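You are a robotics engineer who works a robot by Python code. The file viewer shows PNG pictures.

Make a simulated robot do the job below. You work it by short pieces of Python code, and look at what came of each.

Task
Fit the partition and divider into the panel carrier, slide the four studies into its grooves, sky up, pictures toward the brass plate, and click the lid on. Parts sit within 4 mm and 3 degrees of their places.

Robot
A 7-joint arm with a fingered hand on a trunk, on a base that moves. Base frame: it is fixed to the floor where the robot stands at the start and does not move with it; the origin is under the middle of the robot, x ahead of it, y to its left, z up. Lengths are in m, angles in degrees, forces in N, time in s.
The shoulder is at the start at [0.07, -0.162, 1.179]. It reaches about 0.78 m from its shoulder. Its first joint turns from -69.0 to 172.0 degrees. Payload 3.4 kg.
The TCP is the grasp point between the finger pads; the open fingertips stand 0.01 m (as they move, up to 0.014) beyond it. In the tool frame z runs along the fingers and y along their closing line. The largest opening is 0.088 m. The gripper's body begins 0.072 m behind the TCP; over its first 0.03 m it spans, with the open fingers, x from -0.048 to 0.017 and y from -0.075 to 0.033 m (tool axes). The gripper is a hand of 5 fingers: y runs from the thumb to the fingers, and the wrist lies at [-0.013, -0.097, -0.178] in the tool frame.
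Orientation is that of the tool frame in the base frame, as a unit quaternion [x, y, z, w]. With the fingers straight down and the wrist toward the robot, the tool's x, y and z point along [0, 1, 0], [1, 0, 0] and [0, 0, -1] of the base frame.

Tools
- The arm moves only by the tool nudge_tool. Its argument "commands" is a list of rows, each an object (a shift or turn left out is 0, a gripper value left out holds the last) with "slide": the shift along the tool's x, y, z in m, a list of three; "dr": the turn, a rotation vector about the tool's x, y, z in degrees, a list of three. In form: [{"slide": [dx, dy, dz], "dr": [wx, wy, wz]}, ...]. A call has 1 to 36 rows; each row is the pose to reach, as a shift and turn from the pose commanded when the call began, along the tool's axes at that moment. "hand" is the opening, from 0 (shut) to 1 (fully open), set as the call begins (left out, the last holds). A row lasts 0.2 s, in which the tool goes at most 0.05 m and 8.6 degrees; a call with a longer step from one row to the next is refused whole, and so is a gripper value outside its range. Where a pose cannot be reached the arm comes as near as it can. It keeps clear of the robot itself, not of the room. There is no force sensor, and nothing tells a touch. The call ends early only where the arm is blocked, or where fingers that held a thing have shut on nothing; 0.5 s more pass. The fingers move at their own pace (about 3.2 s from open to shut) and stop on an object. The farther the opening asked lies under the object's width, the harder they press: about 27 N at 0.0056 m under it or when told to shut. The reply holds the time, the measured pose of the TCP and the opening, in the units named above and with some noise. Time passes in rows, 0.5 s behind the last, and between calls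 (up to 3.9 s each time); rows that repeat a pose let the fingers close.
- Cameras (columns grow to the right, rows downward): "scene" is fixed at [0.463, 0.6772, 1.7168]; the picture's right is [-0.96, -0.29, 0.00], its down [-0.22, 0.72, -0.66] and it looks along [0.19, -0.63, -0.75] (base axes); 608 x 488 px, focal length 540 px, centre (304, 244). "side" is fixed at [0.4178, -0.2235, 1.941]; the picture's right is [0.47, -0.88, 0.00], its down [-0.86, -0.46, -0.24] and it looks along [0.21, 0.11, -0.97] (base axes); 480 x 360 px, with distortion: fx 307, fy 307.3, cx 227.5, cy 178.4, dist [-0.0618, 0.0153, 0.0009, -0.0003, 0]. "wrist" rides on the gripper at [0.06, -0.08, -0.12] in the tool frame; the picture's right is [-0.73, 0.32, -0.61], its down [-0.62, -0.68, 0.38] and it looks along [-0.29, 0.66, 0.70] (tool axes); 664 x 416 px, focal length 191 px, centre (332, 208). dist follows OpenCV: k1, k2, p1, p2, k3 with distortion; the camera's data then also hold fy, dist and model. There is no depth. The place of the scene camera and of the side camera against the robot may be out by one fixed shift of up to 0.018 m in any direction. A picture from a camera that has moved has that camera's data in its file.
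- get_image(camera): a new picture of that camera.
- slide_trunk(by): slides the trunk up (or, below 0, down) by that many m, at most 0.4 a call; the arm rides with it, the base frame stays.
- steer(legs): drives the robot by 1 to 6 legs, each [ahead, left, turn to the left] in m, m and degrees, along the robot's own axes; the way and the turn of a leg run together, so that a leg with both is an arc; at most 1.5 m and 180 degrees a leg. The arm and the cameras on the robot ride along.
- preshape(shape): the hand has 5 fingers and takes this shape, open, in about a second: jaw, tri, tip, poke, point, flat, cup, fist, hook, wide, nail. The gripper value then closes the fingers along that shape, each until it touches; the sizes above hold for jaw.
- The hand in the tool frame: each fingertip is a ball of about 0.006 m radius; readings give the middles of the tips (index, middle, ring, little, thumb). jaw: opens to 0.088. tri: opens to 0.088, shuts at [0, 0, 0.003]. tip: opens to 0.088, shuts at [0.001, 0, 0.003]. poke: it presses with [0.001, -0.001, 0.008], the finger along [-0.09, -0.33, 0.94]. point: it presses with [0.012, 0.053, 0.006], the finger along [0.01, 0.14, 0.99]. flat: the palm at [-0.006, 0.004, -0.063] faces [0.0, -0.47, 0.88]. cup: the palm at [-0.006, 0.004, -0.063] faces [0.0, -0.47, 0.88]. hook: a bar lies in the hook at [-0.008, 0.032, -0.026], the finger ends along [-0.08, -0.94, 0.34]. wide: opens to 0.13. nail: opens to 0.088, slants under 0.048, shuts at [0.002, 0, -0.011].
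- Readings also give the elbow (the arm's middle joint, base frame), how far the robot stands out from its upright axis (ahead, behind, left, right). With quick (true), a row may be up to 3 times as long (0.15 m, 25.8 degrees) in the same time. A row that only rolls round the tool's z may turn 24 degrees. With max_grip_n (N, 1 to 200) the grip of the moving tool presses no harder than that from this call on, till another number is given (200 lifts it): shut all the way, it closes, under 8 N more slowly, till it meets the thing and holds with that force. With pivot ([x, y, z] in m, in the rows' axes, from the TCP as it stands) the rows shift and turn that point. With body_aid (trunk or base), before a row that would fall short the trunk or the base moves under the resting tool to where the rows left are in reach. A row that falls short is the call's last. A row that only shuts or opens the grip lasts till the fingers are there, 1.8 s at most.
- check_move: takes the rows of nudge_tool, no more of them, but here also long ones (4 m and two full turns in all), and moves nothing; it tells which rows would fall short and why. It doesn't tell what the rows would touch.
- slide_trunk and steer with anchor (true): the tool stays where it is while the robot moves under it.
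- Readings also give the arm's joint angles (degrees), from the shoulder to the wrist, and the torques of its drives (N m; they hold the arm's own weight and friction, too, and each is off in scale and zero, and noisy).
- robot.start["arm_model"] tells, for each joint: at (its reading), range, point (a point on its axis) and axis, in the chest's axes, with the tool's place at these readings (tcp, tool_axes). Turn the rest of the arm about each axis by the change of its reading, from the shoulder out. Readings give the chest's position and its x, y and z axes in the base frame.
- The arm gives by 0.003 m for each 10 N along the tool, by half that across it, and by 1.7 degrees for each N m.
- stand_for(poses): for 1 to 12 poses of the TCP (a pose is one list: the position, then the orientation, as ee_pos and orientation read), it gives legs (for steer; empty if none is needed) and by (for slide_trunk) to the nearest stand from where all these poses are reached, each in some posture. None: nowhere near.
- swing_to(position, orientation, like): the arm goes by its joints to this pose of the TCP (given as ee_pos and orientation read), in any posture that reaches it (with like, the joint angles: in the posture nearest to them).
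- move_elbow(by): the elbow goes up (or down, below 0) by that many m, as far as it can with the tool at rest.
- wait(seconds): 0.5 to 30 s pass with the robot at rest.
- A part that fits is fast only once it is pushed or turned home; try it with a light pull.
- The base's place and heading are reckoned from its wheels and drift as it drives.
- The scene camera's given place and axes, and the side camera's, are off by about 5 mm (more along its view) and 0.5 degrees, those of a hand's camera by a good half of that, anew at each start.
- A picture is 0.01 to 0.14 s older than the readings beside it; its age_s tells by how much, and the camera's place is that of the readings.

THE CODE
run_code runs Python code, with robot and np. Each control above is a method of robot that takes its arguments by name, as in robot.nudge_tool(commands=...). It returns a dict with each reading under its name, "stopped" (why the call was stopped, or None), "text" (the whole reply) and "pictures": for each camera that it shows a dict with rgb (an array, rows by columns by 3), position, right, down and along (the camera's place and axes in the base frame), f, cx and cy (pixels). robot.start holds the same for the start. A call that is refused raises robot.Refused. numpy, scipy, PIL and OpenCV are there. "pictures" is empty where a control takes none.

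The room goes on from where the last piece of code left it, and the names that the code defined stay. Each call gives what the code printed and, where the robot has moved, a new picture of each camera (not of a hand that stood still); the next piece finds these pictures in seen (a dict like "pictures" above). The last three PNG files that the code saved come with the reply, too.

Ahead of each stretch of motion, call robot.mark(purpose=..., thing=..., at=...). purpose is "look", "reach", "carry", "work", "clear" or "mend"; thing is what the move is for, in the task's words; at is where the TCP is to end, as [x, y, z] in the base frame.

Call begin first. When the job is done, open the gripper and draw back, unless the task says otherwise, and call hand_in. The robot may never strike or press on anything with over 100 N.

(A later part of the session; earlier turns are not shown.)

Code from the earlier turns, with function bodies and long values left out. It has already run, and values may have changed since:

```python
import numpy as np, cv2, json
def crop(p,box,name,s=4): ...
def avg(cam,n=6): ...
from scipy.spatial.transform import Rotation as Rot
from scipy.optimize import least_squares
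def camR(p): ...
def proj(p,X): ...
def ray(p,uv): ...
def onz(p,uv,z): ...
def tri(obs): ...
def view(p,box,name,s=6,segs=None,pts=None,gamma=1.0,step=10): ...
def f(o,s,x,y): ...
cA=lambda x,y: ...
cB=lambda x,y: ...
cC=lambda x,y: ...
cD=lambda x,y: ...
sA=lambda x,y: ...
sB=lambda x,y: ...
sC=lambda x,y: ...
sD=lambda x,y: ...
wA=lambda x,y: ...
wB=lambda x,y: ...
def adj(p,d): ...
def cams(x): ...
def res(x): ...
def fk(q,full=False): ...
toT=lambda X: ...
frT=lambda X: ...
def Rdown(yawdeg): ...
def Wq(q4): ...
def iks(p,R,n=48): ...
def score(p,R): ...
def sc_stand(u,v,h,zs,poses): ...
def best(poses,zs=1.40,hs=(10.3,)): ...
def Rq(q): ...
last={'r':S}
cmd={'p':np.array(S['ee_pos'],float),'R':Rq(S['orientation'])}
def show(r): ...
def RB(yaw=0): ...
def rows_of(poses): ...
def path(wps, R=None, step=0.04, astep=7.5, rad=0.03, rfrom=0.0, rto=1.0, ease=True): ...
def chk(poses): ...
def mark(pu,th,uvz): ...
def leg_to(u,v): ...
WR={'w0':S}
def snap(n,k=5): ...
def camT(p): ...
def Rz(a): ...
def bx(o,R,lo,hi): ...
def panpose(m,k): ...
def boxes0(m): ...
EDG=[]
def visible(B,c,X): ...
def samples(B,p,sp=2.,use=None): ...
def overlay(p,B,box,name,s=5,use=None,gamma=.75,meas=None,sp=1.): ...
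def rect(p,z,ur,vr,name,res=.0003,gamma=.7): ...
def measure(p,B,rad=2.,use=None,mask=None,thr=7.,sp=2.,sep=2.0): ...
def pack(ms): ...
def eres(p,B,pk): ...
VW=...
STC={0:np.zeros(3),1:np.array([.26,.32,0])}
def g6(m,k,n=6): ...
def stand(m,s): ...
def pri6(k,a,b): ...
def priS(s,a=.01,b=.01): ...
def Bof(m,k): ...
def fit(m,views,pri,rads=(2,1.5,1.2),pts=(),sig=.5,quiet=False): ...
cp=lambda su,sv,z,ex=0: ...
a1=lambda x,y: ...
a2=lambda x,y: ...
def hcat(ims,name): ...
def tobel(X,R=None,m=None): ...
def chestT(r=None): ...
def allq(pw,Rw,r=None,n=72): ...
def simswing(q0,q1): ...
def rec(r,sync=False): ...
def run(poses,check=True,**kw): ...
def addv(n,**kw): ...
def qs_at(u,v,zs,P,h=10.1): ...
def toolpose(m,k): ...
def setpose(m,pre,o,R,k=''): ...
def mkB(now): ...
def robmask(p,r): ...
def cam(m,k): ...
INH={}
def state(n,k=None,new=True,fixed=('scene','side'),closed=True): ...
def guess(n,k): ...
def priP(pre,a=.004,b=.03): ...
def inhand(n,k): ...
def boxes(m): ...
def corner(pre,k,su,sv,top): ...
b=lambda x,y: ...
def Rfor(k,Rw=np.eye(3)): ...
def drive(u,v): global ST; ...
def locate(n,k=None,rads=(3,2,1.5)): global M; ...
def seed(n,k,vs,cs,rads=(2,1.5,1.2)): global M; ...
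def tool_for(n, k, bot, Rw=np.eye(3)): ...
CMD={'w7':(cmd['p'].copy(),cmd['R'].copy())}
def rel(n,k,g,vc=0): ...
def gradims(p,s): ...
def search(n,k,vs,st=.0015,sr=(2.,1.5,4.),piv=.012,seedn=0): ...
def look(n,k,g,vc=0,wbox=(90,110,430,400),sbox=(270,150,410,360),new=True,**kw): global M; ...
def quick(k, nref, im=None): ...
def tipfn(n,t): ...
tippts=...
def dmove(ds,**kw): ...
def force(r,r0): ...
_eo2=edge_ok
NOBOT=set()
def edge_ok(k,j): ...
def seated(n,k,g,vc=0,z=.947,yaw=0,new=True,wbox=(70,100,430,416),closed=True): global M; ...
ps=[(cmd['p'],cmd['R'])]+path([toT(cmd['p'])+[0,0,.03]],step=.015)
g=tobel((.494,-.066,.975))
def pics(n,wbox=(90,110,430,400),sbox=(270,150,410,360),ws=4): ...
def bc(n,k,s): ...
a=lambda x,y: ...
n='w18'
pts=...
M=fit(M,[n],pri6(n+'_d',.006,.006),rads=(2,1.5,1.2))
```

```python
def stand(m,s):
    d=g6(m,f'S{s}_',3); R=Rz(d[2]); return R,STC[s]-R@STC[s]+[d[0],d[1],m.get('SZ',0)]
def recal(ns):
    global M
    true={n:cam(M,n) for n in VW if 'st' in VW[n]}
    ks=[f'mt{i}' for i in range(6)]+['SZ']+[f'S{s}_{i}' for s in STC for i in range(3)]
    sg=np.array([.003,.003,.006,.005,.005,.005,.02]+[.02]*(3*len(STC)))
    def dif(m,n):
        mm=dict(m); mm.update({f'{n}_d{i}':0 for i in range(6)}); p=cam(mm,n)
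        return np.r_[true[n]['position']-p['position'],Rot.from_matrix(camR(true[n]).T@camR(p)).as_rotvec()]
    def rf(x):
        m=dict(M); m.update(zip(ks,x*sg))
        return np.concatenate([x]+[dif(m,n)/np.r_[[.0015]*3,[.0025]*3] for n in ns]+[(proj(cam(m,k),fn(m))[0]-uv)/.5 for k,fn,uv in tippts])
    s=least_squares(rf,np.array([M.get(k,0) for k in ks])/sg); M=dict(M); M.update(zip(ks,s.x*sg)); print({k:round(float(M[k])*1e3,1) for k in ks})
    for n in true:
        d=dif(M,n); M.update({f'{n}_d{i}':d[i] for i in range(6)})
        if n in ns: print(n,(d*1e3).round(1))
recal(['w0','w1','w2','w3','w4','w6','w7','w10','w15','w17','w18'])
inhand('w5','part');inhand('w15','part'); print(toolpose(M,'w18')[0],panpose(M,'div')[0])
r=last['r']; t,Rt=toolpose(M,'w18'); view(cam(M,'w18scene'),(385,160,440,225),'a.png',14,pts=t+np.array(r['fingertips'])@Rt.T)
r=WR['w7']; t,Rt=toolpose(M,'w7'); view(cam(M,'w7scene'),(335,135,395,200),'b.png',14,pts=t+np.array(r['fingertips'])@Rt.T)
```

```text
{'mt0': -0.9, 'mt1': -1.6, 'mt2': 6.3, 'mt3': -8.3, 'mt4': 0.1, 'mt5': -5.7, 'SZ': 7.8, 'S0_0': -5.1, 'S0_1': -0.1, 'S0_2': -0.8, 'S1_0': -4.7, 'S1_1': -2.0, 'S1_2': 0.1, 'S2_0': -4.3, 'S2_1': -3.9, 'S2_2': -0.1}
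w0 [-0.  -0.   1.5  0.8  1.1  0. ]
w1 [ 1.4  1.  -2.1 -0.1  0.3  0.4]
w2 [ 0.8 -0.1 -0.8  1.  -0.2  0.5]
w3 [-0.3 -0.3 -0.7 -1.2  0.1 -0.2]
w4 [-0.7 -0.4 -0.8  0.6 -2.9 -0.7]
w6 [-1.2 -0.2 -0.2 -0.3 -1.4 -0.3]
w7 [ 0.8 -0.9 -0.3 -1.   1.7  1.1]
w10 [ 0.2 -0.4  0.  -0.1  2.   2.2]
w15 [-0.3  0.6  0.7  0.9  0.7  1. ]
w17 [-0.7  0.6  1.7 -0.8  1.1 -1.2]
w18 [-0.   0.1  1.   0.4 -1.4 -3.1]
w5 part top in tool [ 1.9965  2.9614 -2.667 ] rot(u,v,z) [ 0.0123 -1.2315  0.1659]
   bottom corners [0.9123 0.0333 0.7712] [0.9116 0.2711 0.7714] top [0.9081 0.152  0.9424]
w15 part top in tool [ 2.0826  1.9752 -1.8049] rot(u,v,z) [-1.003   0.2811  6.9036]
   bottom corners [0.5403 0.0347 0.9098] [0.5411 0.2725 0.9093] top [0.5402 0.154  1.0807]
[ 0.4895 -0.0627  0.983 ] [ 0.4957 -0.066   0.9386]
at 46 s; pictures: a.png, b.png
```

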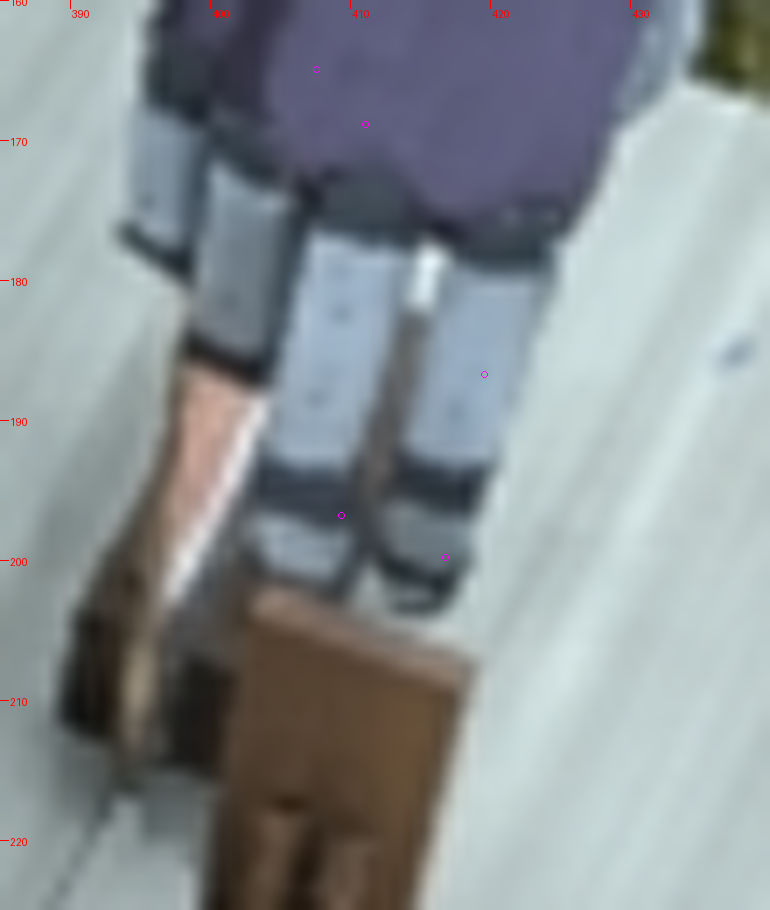

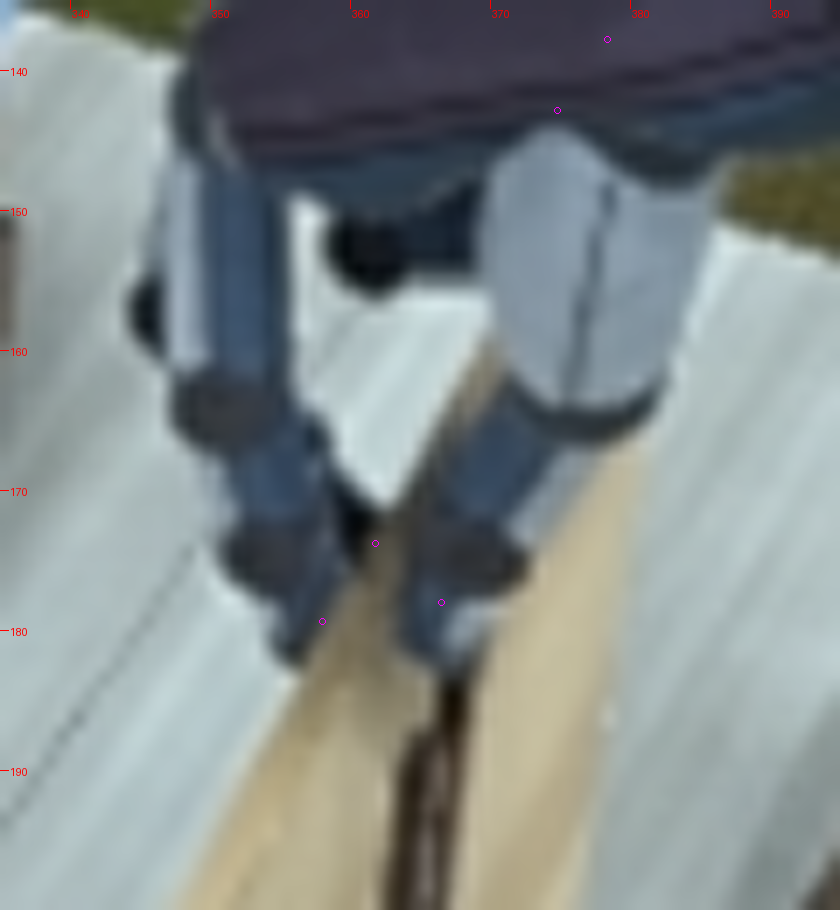

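```python
TO=np.array([-.0026,.0031,.0046])
def tcp(n):
    t,Rt=toolpose(M,n); return t+Rt@TO
d=np.array([.4947,-.0662,.9296])-tcp('w18'); print(d)
r=dmove([d*[.7,.7,.25],d*[1,1,.6],d*[1,1,.87],d])
r=run([(cmd['p'],cmd['R'])],hand=0.,max_grip_n=14); print(r['fingertips'])
v=state('w19')
def reloc(n,prev,k=None,rads=(3,2,1.5,1.2)):
    global M
    M.update({f'{n}_d{i}':M.get(f'{prev}_d{i}',0) for i in range(6)})
    VW[n]['use']=(lambda b:not b.startswith(k)) if k else None
    M=fit(M,[n],{f'{n}_d{i}':(None,.0015 if i<3 else .003) for i in range(6)},rads=rads); VW[n]['use']=None
reloc('w19','w18','div'); print(tcp('w19'))
pics('w19',(200,130,420,330),(360,160,450,290),6)
```

```text
[ 0.0026 -0.0066 -0.0488]
t 47.4 stop None uvz [ 0.4962 -0.0613  0.9255] yaw,rv,ru [90.09  0.26  0.32] w 0.0258 
  q [60.0, 48.1, -122.2, 50.4, -10.4, 46.6, 53.1] tau [9.82, 3.92, 2.24, -0.92, 0.24, 0.24, 0.05] base [0.0541, 0.1652, 0.1] chest [0.0552, 0.1615, 1.4341]
  EXTRA {"joints allow a turn about the tool's z of": [250.0, -30.0]}
t 49.2 stop None uvz [ 0.4959 -0.0612  0.9255] yaw,rv,ru [90.09  0.26  0.32] w 0.0017 
  q [60.0, 48.1, -122.2, 50.5, -10.4, 46.5, 53.1] tau [9.91, 3.67, 2.19, -1.16, 0.26, 0.38, -0.01] base [0.0541, 0.1652, 0.1] chest [0.0552, 0.1616, 1.4341]
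  EXTRA {"joints allow a turn about the tool's z of": [250.0, -30.0]}
[[0.0078, 0.0058, 0.0042], [-0.0074, 0.007, 0.0023], [-0.0206, -0.0049, -0.0509], [-0.0292, -0.0069, -0.0548], [-0.0001, -0.0081, 0.0024]]
w19 cam in tool [ 0.0576 -0.0825 -0.1198] [-39.6505  45.4488 135.9293]
w19 758 med|e| 0.11; 
w19_d0 -1.5±0.2, w19_d1 1.2±0.2, w19_d2 1.6±0.2, w19_d3 -0.8±0.6, w19_d4 3.3±0.5, w19_d5 0.5±0.3
[ 0.4942 -0.0646  0.9301]
at 49 s; pictures: scene, wrist, side, a.png, b.png
```

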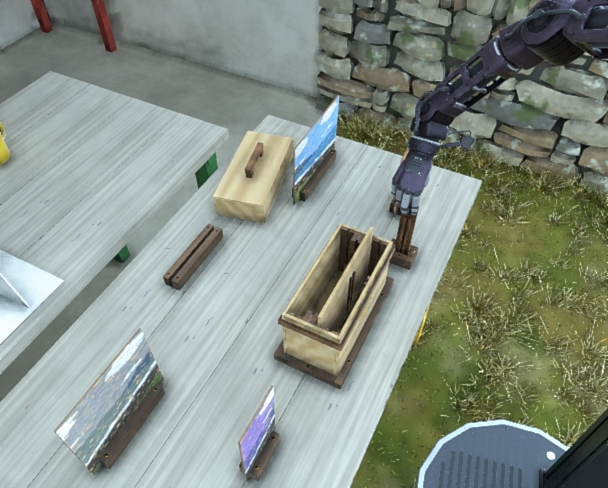

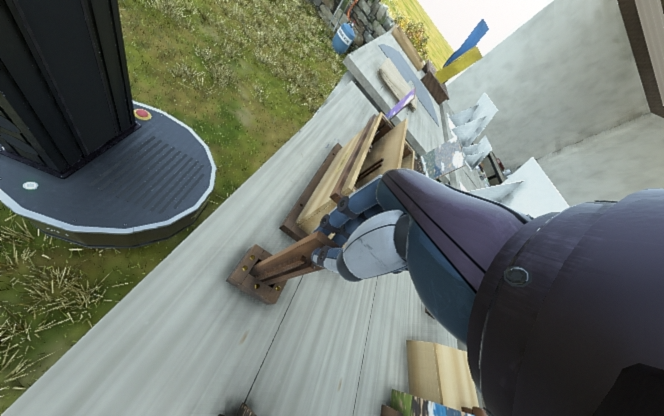

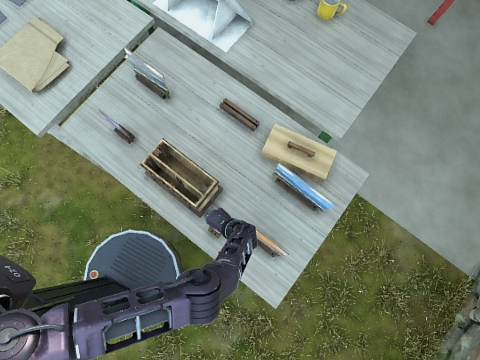

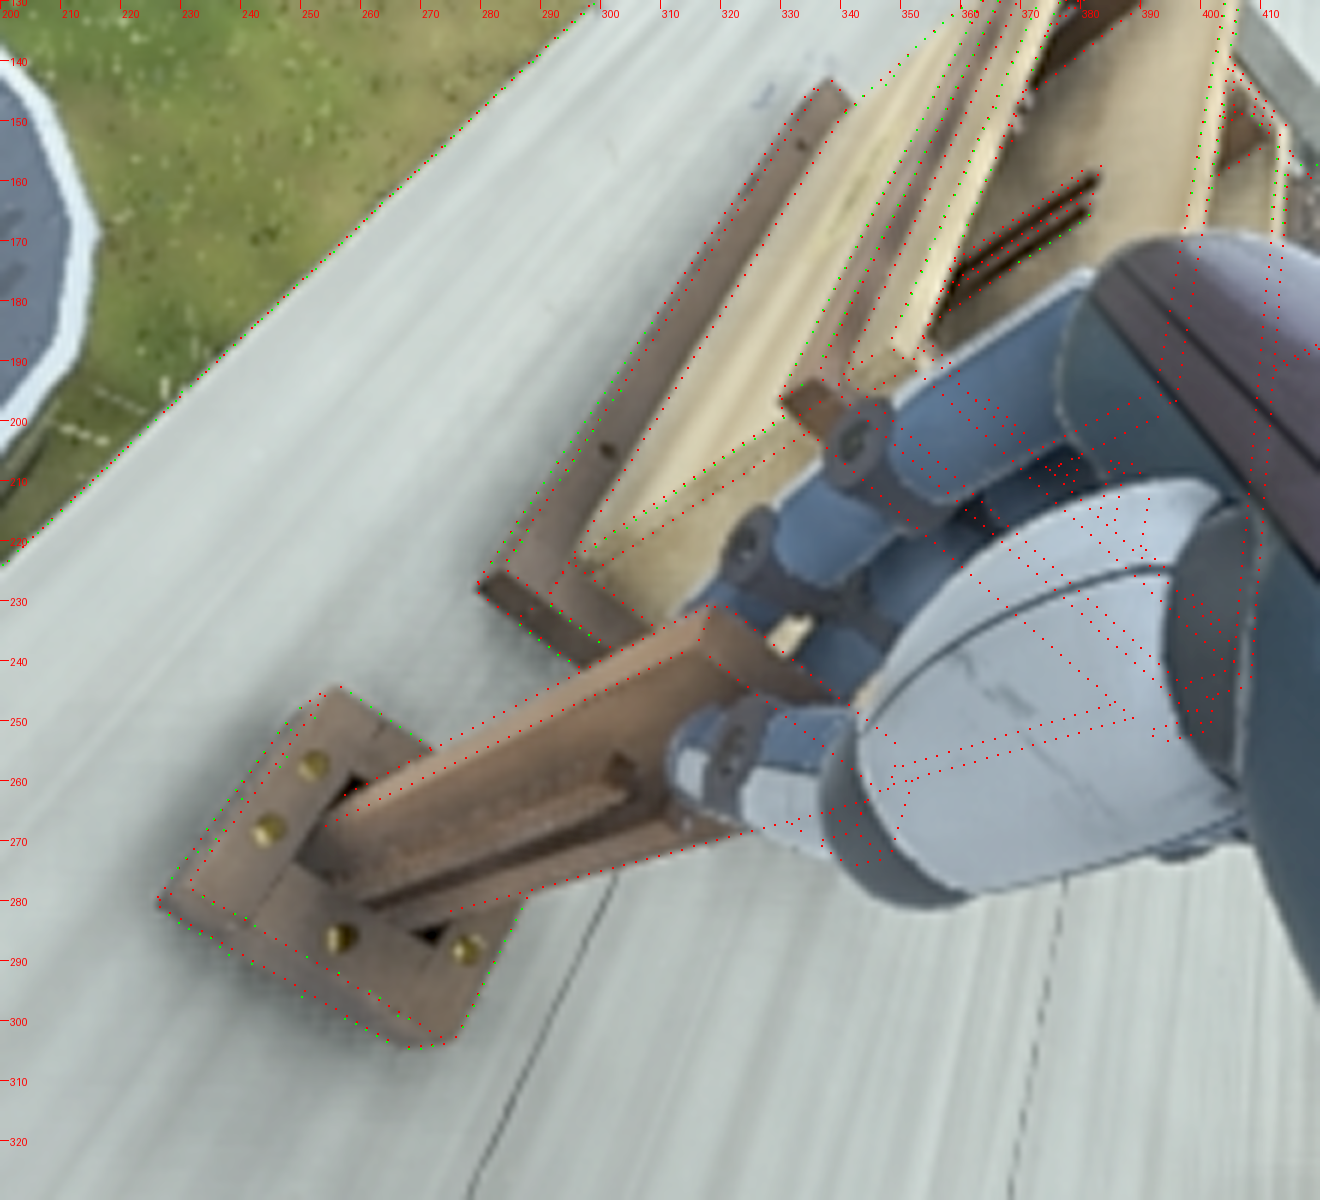

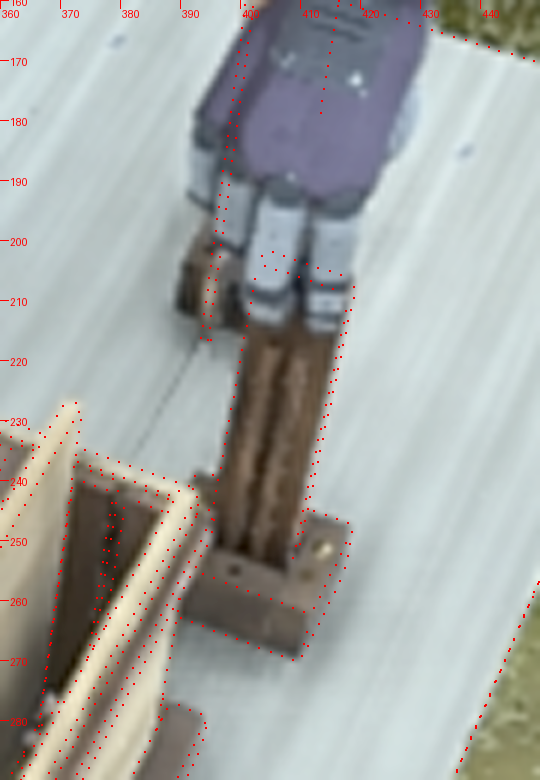

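```python
_bx2=boxes
M.update(drw=.005,drd=.006,drz=.029,dgw=.0021,div_h=.169)
def boxes(m):
    B=_bx2(m); o,R=panpose(m,'div'); t2=m['div_t']/2
    for a_ in(1,-1):
        for s in(1,-1): B[f'div_r{a_}{s}']=bx(o,R,[a_*t2,s*m['dgw'],-m['div_h']],[a_*(t2+m['drd']),s*(m['dgw']+m['drw']),-m['drz']])
    return B
t,Rt=toolpose(M,'w19'); o,R=panpose(M,'div'); INH['div']=(Rt.T@(o-t),Rt.T@R)
mark('carry','divider',(.521,.143,.931))
p0=toT(cmd['p']); e=p0+np.array([.5545-.0343-.005,.1524-.0148,.926+.169])-o
ps=path([p0+[0,0,.06],p0+[.003,.02,.185],e+[-.004,-.03,.025],e],step=.026,rad=.05)
ps=[(cmd['p']+[0,0,.005],cmd['R'])]+ps
r=run(ps); print(r['fingertips'])
v=look('w20','div',M['g_small'],M['gd'],wbox=(190,170,400,370),sr=(2,2,3))
```

```text
t 52.9 stop None uvz [0.5156 0.1412 1.0828] yaw,rv,ru [90.09  0.25  0.21] w 0.0022 
  q [88.9, 43.2, -124.7, 91.2, -50.2, 27.8, 116.4] tau [12.27, 0.22, 4.29, 0.14, 0.16, -0.26, 0.01] base [0.0541, 0.1652, 0.1] chest [0.0563, 0.1616, 1.4342]
  EXTRA {"joints allow a turn about the tool's z of": [10.0, -90.0]}
[[0.0064, 0.0066, 0.0041], [-0.009, 0.0068, 0.0031], [-0.0208, -0.0042, -0.0548], [-0.0308, -0.0045, -0.0588], [-0.0007, -0.0082, 0.0018]]
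w20 cam in tool [ 0.0605 -0.0816 -0.1195] [-39.4013  45.6013 136.098 ]
  search [111, 111, 110, 104, 104] of 336 [ 0.5 -0.4 -0.1 -0.4  0.7 -0.4]
w20 1075 med|e| 0.14; w20scene 1287 med|e| 0.10; w20side 532 med|e| 0.10; 
w20_d0 0.6±0.1, w20_d1 1.2±0.2, w20_d2 0.3±0.1, w20_d3 -0.6±0.6, w20_d4 -0.1±0.3, w20_d5 2.2±0.4, div@w20_u 514.3±0.6, div@w20_v 134.7±0.7, div@w20_z 1097.4±1.4, div@w20_yaw 1530.2±12.8, div@w20_rv 23.7±5.5, div@w20_ru 0.9±6.8
w20 div top in tool [-4.0408 -0.9801 -6.9402] rot(u,v,z) [ 1.1098  0.1626 -2.4975]
   bottom corners [0.5269 0.1341 0.9281] [0.4938 0.1355 0.9288] top [0.5143 0.1347 1.0974]
  rel mm: bot- [  6.6  -3.4 928.1] bot+ [-26.5  -1.9 928.8] botc [ -9.9  -2.7 928.5] top [  -5.9   -2.8 1097.4]
at 53 s; pictures: scene, wrist, side, a.png, b.png
```

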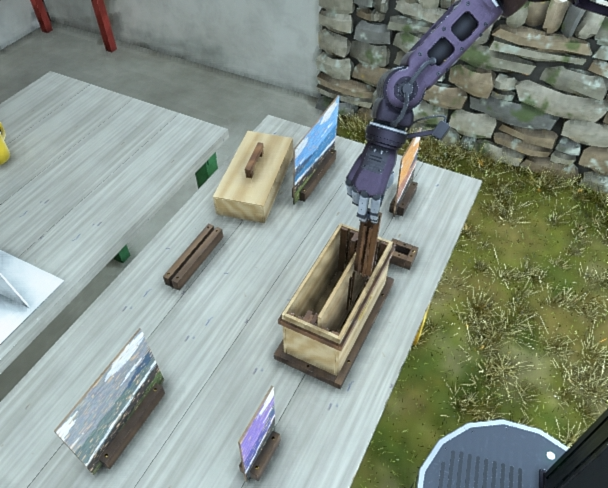

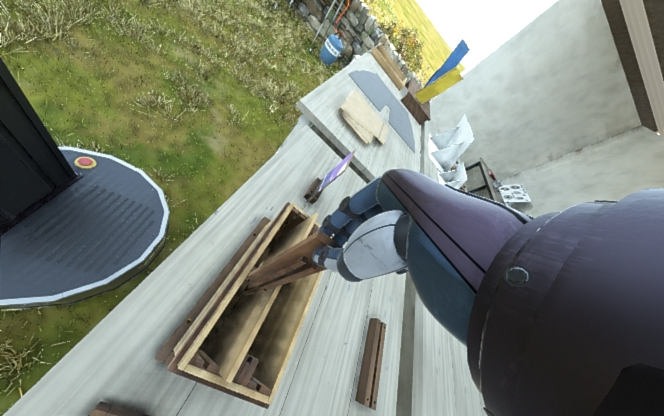

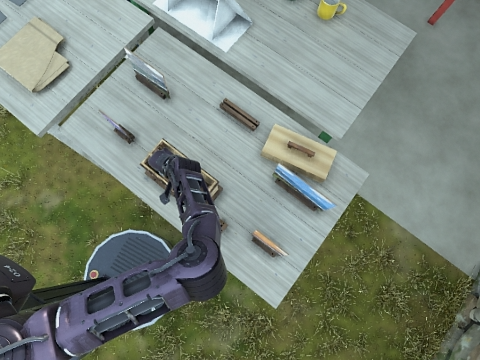

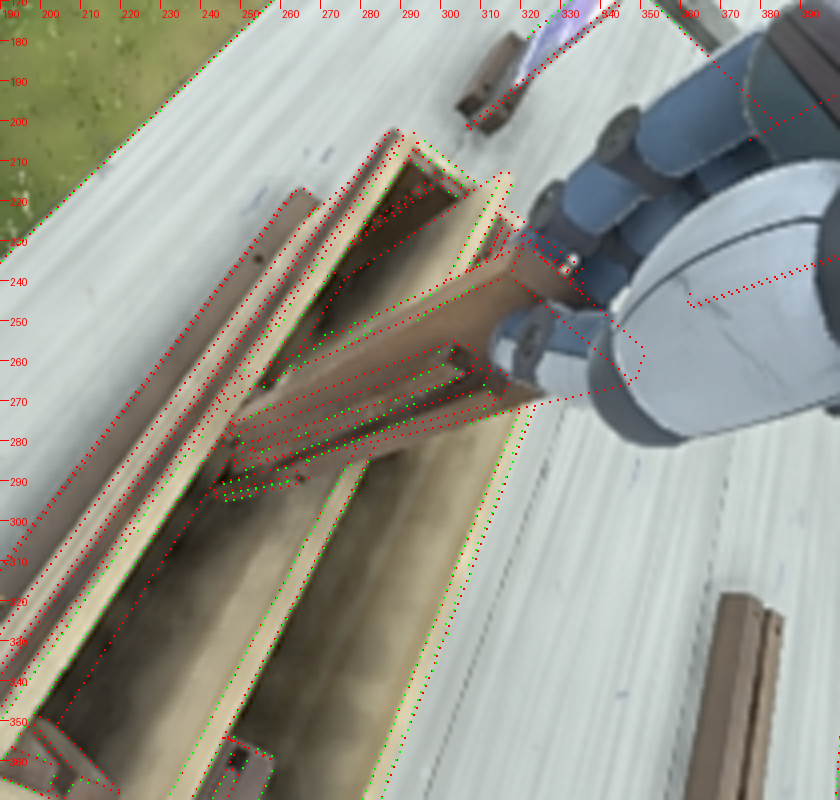

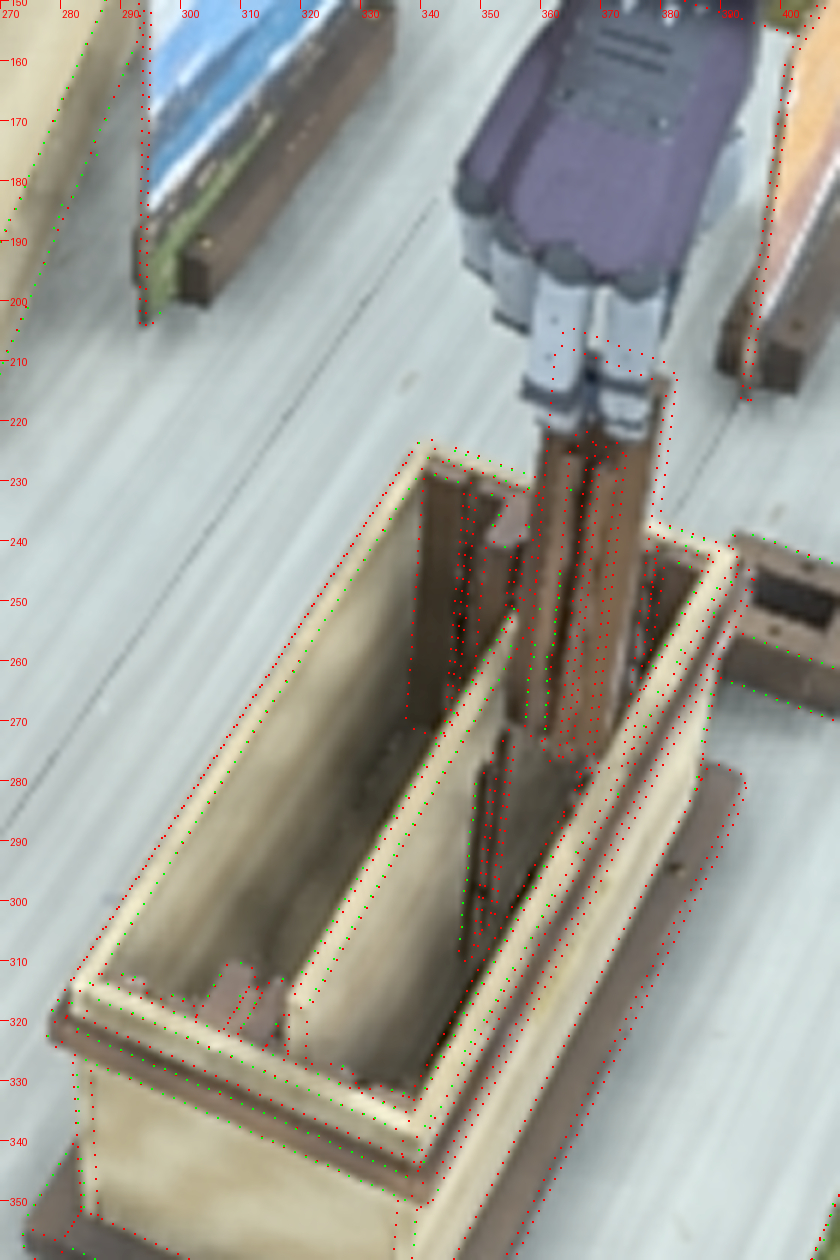

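```python
view(cam(M,'w20'),(230,225,340,305),'a.png',12,gamma=.6,step=5)
view(cam(M,'w20scene'),(340,200,392,295),'b.png',12,gamma=.6,step=5)
overlay(cam(M,'w18'),Bof(M,'w18'),(225,245,325,305),'c.png',13,gamma=.6,use=lambda b:b.startswith('div'))
```

```text
at 53 s; pictures: a.png, b.png, c.png
```

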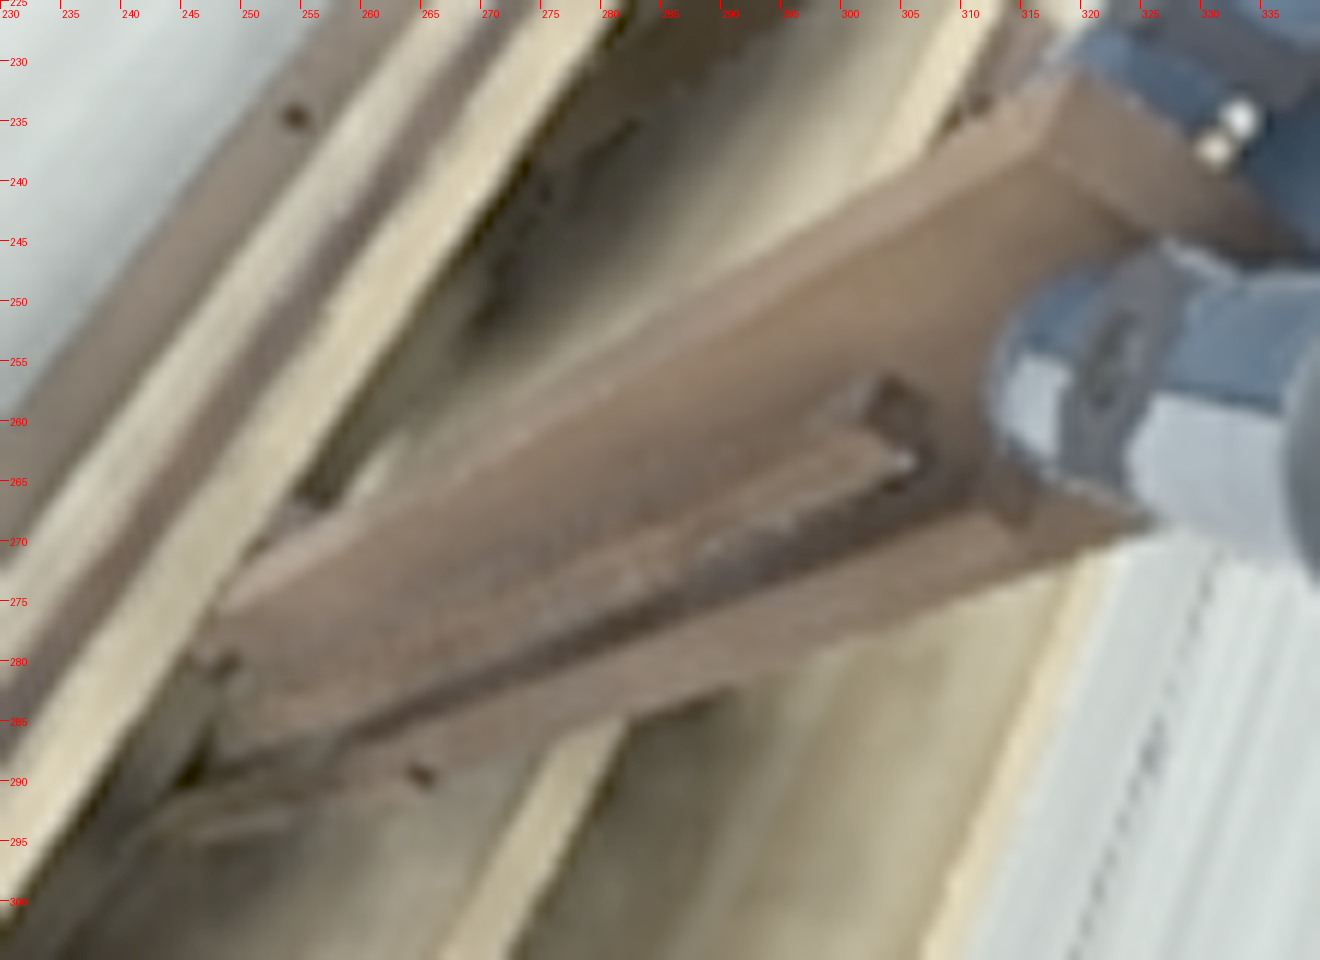

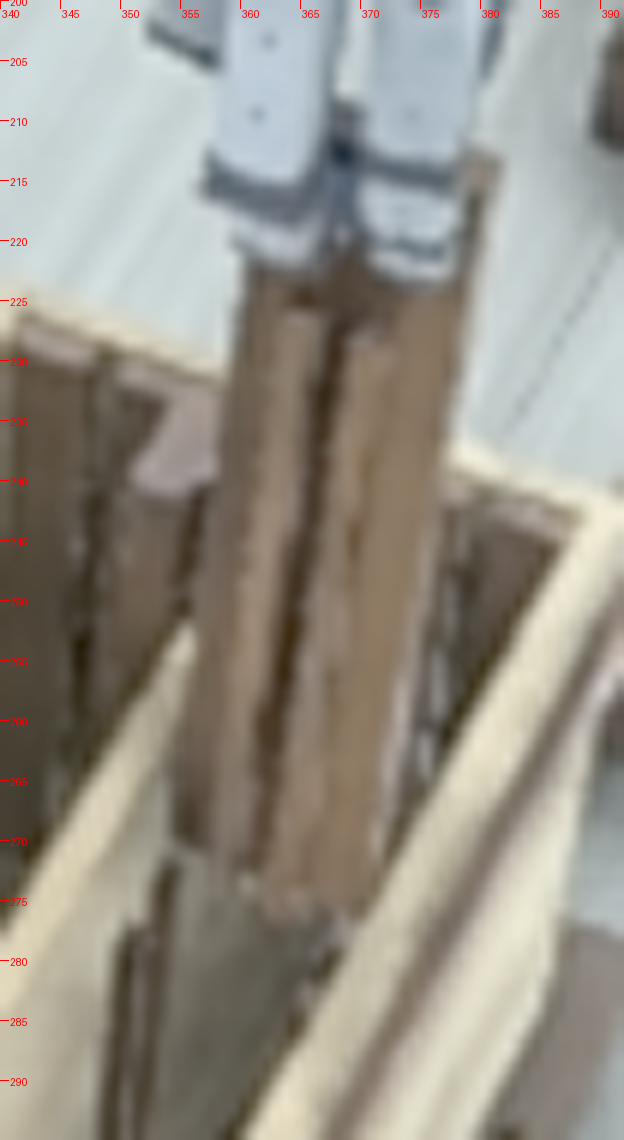

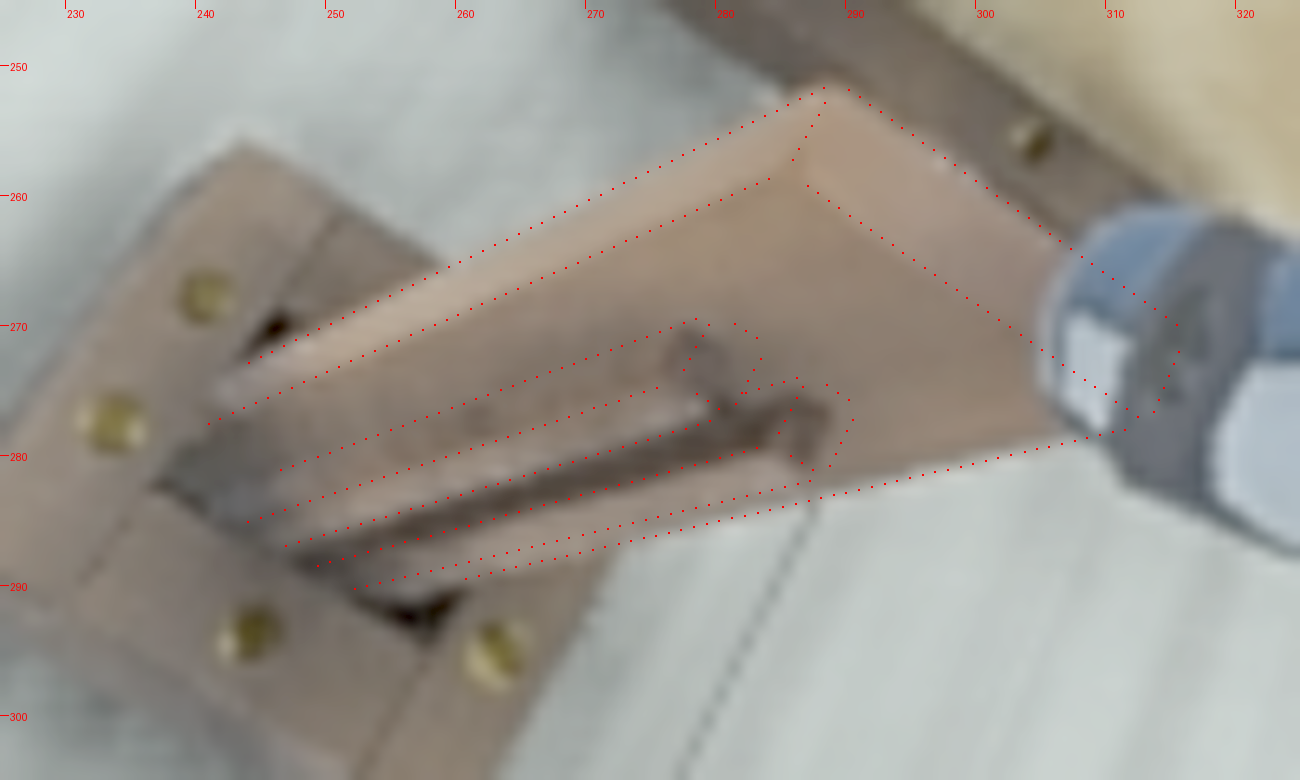

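```python
M['drz']=.032
for n in('w18','w7','w13','w0','scene'): VW[n]['use']=lambda b:b.startswith('div')
M=fit(M,['w18','w7','w13','w0','scene'],{k:(None,.001) for k in 'drz drw drd dgw div_u div_v div_z div_w div_t'.split()},rads=(1.5,1.2,1.))
for n in('w18','w7','w13','w0','scene'): VW[n]['use']=None
def divmask(n):
    mk=VW[n+'scene']['mask']; t=tcp(n); q=proj(cam(M,n+'scene'),t+[0,.008,-.012])[0]
    mk[int(q[1]):int(q[1])+80,int(q[0])-25:int(q[0])+14]=0
divmask('w20')
a=lambda x,y:f((230,225),12,x,y); b=lambda x,y:f((340,200),12,x,y); pre='div@w20'
pts=[('w20',corner(pre,'div',1,1,1),a(1074,72)),('w20',corner(pre,'div',-1,1,1),a(1040,150)),('w20scene',corner(pre,'div',-1,1,1),b(502,158)),('w20scene',corner(pre,'div',1,-1,0),b(170,848)),('w20scene',corner(pre,'div',1,1,0),b(358,917))]
vs=['w20','w20scene']
t,Rt=toolpose(M,'w19'); o,R=panpose(M,'div'); INH['div']=(Rt.T@(o-t),Rt.T@R); print(INH['div'][0]); guess('w20','div')
M=fit(M,vs,priP(pre,.001,.03),rads=(0,),pts=pts)
M=fit(M,vs,{**priP(pre,.001,.03),**pri6('w20_d',.0015,.003),'div_h':(None,.001),'part@w17_v':(None,.001),'part@w17_u':(None,.0005)},rads=(1.3,1.1,1.),pts=pts); inhand('w20','div'); rel('w20','div',M['g_small'],M['gd'])
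def divpics(n):
    overlay(cam(M,n),Bof(M,n),(230,225,340,305),'a.png',12,gamma=.6,meas=VW[n]['ms'])
    overlay(cam(M,n+'scene'),Bof(M,n),(335,200,392,305),'b.png',12,gamma=.6,meas=VW[n+'scene']['ms'])
divpics('w20')
```

```text
w18 110 med|e| 0.12; w7 69 med|e| 0.10; w13 84 med|e| 0.10; w0 205 med|e| 0.11; scene 58 med|e| 0.10; 
drz 32.1±0.6, drw 5.0±0.2, drd 6.5±0.2, dgw 2.6±0.1, div_u 495.7±0.1, div_v -66.0±0.1, div_z 938.6±0.1, div_w 33.2±0.1, div_t 7.4±0.2
[-0.004   0.0017 -0.0039]
w20 0 ; w20scene 0 ; 
div@w20_u 514.8±0.3, div@w20_v 137.6±0.4, div@w20_z 1094.6±0.5, div@w20_yaw 1577.0±20.8, div@w20_rv -23.3±3.4, div@w20_ru -36.6±5.5
w20 1105 med|e| 0.11; w20scene 1307 med|e| 0.10; 
div@w20_u 514.7±0.2, div@w20_v 137.8±0.3, div@w20_z 1094.8±0.4, div@w20_yaw 1577.1±7.0, div@w20_rv -23.7±1.9, div@w20_ru -35.3±3.0, w20_d0 0.9±0.1, w20_d1 1.2±0.2, w20_d2 0.5±0.1, w20_d3 -0.6±0.6, w20_d4 0.4±0.3, w20_d5 2.2±0.4, div_h 168.8±0.7, part@w17_v 152.6±0.2, part@w17_u 541.1±0.1
w20 div top in tool [-4.2022  2.1029 -4.1491] rot(u,v,z) [-1.6219  2.2221  0.1839]
   bottom corners [0.5353 0.1319 0.9266] [0.5021 0.1317 0.9258] top [0.5147 0.1378 1.0948]
  rel mm: bot- [ 15.   -5.6 926.6] bot+ [-18.2  -5.8 925.8] botc [ -1.6  -5.7 926.2] top [  -5.6    0.3 1094.8]
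at 53 s; pictures: a.png, b.png
```

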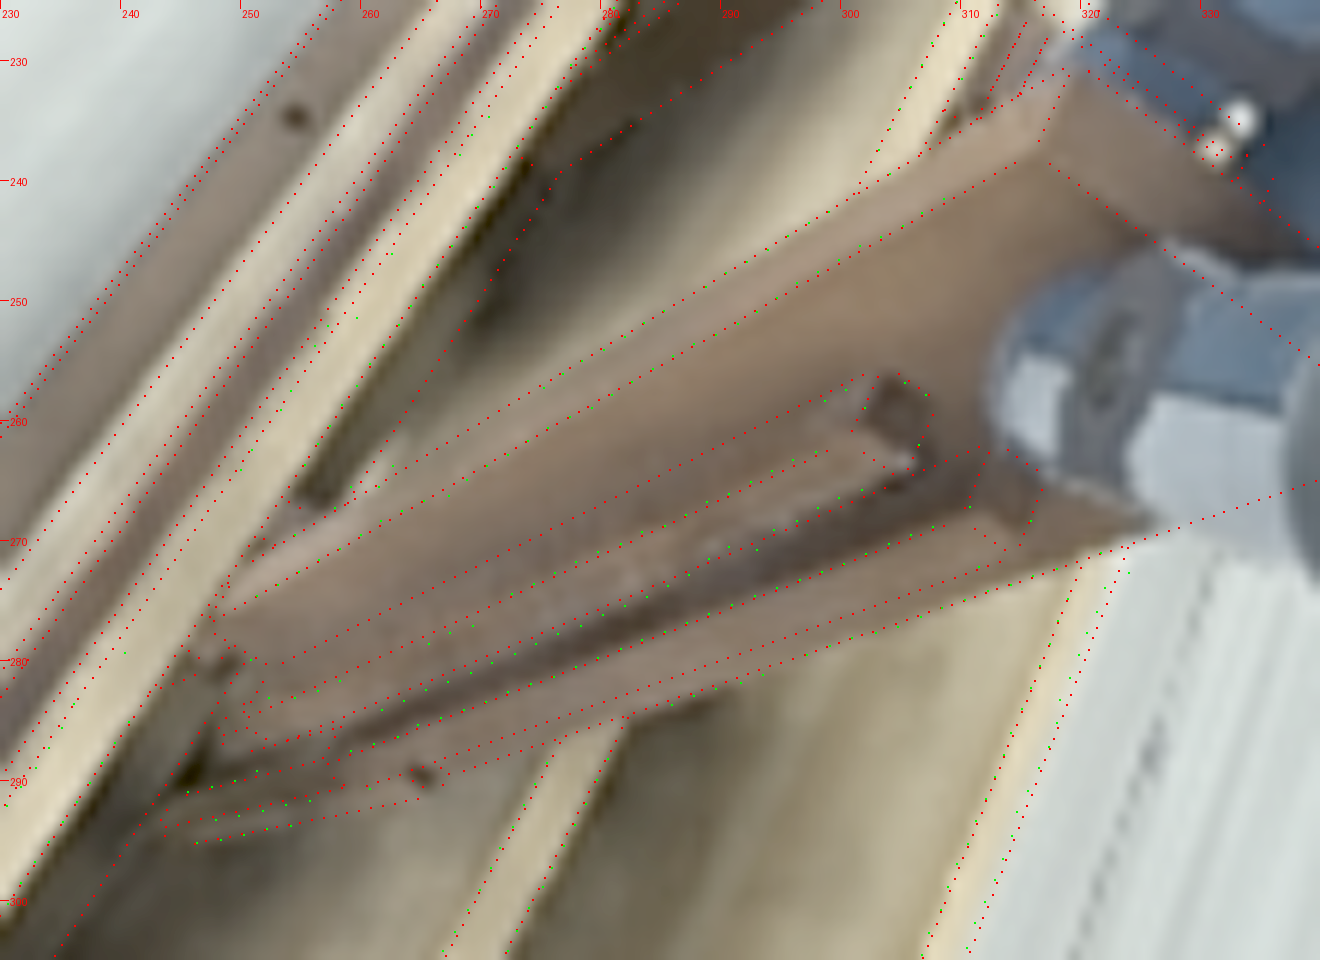

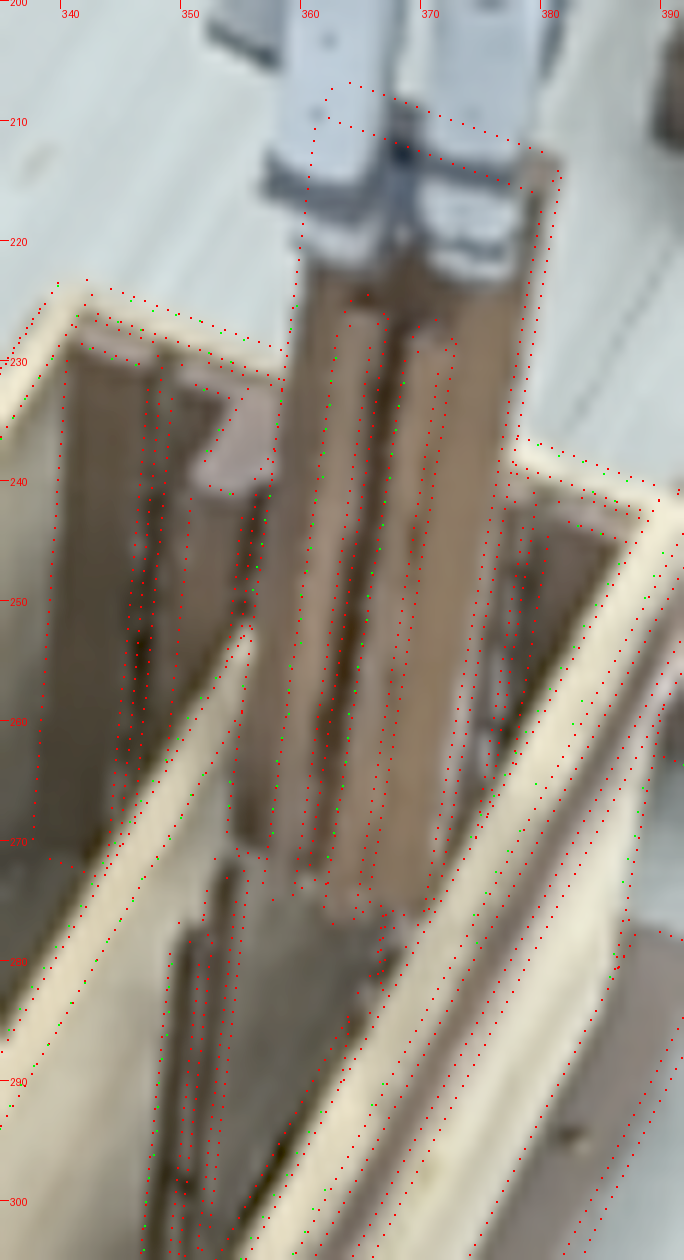

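```python
R90=Rz(np.pi/2); DT=(M['g_small']+.0003,-.0146)
p,R=tool_for('w20','div',(*DT,M['zr']+.003),R90)
r=run(path([toT(p)],R,step=.004,astep=1.)); print(r['fingertips'])
def divlook(n,prev,rads=(2,1.5,1.1,1.)):
    global M
    CMD[n]=(cmd['p'].copy(),cmd['R'].copy())
    vs=state(n,'div',fixed=('scene',)); guess(n,'div'); reloc(n,prev,'div'); guess(n,'div'); divmask(n)
    search(n,'div',vs,st=.0004,sr=(.7,.7,1.5))
    M=fit(M,vs,{**priP('div@'+n,.0005,.02),**pri6(n+'_d',.0015,.003)},rads=(1.2,1.1,1.)); inhand(n,'div'); rel(n,'div',*DT); divpics(n)
divlook('w21','w20')
```

```text
t 54.0 stop None uvz [0.5219 0.1416 1.0765] yaw,rv,ru [89.83  1.24  2.31] w 0.002 
  q [85.0, 43.5, -120.5, 87.3, -46.9, 30.5, 111.8] tau [11.75, -0.04, 4.63, -0.05, 0.34, -0.06, 0.0] base [0.0541, 0.1652, 0.1] chest [0.0565, 0.1617, 1.4342]
  EXTRA {"joints allow a turn about the tool's z of": [20.0, -80.0]}
[[0.0064, 0.0066, 0.0041], [-0.009, 0.0068, 0.0031], [-0.0212, -0.0043, -0.0545], [-0.0308, -0.0045, -0.0588], [-0.0007, -0.0082, 0.0018]]
w21 cam in tool [ 0.0597 -0.079  -0.122 ] [-39.2126  45.5194 136.1807]
w21 993 med|e| 0.11; 
w21_d0 -0.4±0.1, w21_d1 -0.7±0.2, w21_d2 -0.8±0.1, w21_d3 -2.3±0.6, w21_d4 0.2±0.3, w21_d5 -0.4±0.4
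  search [145, 145, 145, 145, 145] of 350 [ 0.  -0.1  0.1 -0.1 -0.   0.1]
w21 1123 med|e| 0.11; w21scene 1287 med|e| 0.10; 
div@w21_u 520.6±0.2, div@w21_v 138.1±0.3, div@w21_z 1089.2±0.4, div@w21_yaw 1577.1±8.0, div@w21_rv -2.7±2.4, div@w21_ru -5.6±3.1, w21_d0 -0.4±0.1, w21_d1 -0.7±0.2, w21_d2 -0.8±0.1, w21_d3 -2.2±0.6, w21_d4 0.2±0.3, w21_d5 -0.4±0.4
w21 div top in tool [-4.1588  2.1402 -4.1346] rot(u,v,z) [-1.5195  2.4169  0.5599]
   bottom corners [0.5377 0.1373 0.9205] [0.5045 0.1371 0.9204] top [0.5206 0.1381 1.0892]
  rel mm: bot- [ 17.1  -0.5 920.5] bot+ [-16.1  -0.7 920.4] botc [  0.5  -0.6 920.4] top [   0.1    0.4 1089.2]
at 54 s; pictures: scene, wrist, side, a.png, b.png
```

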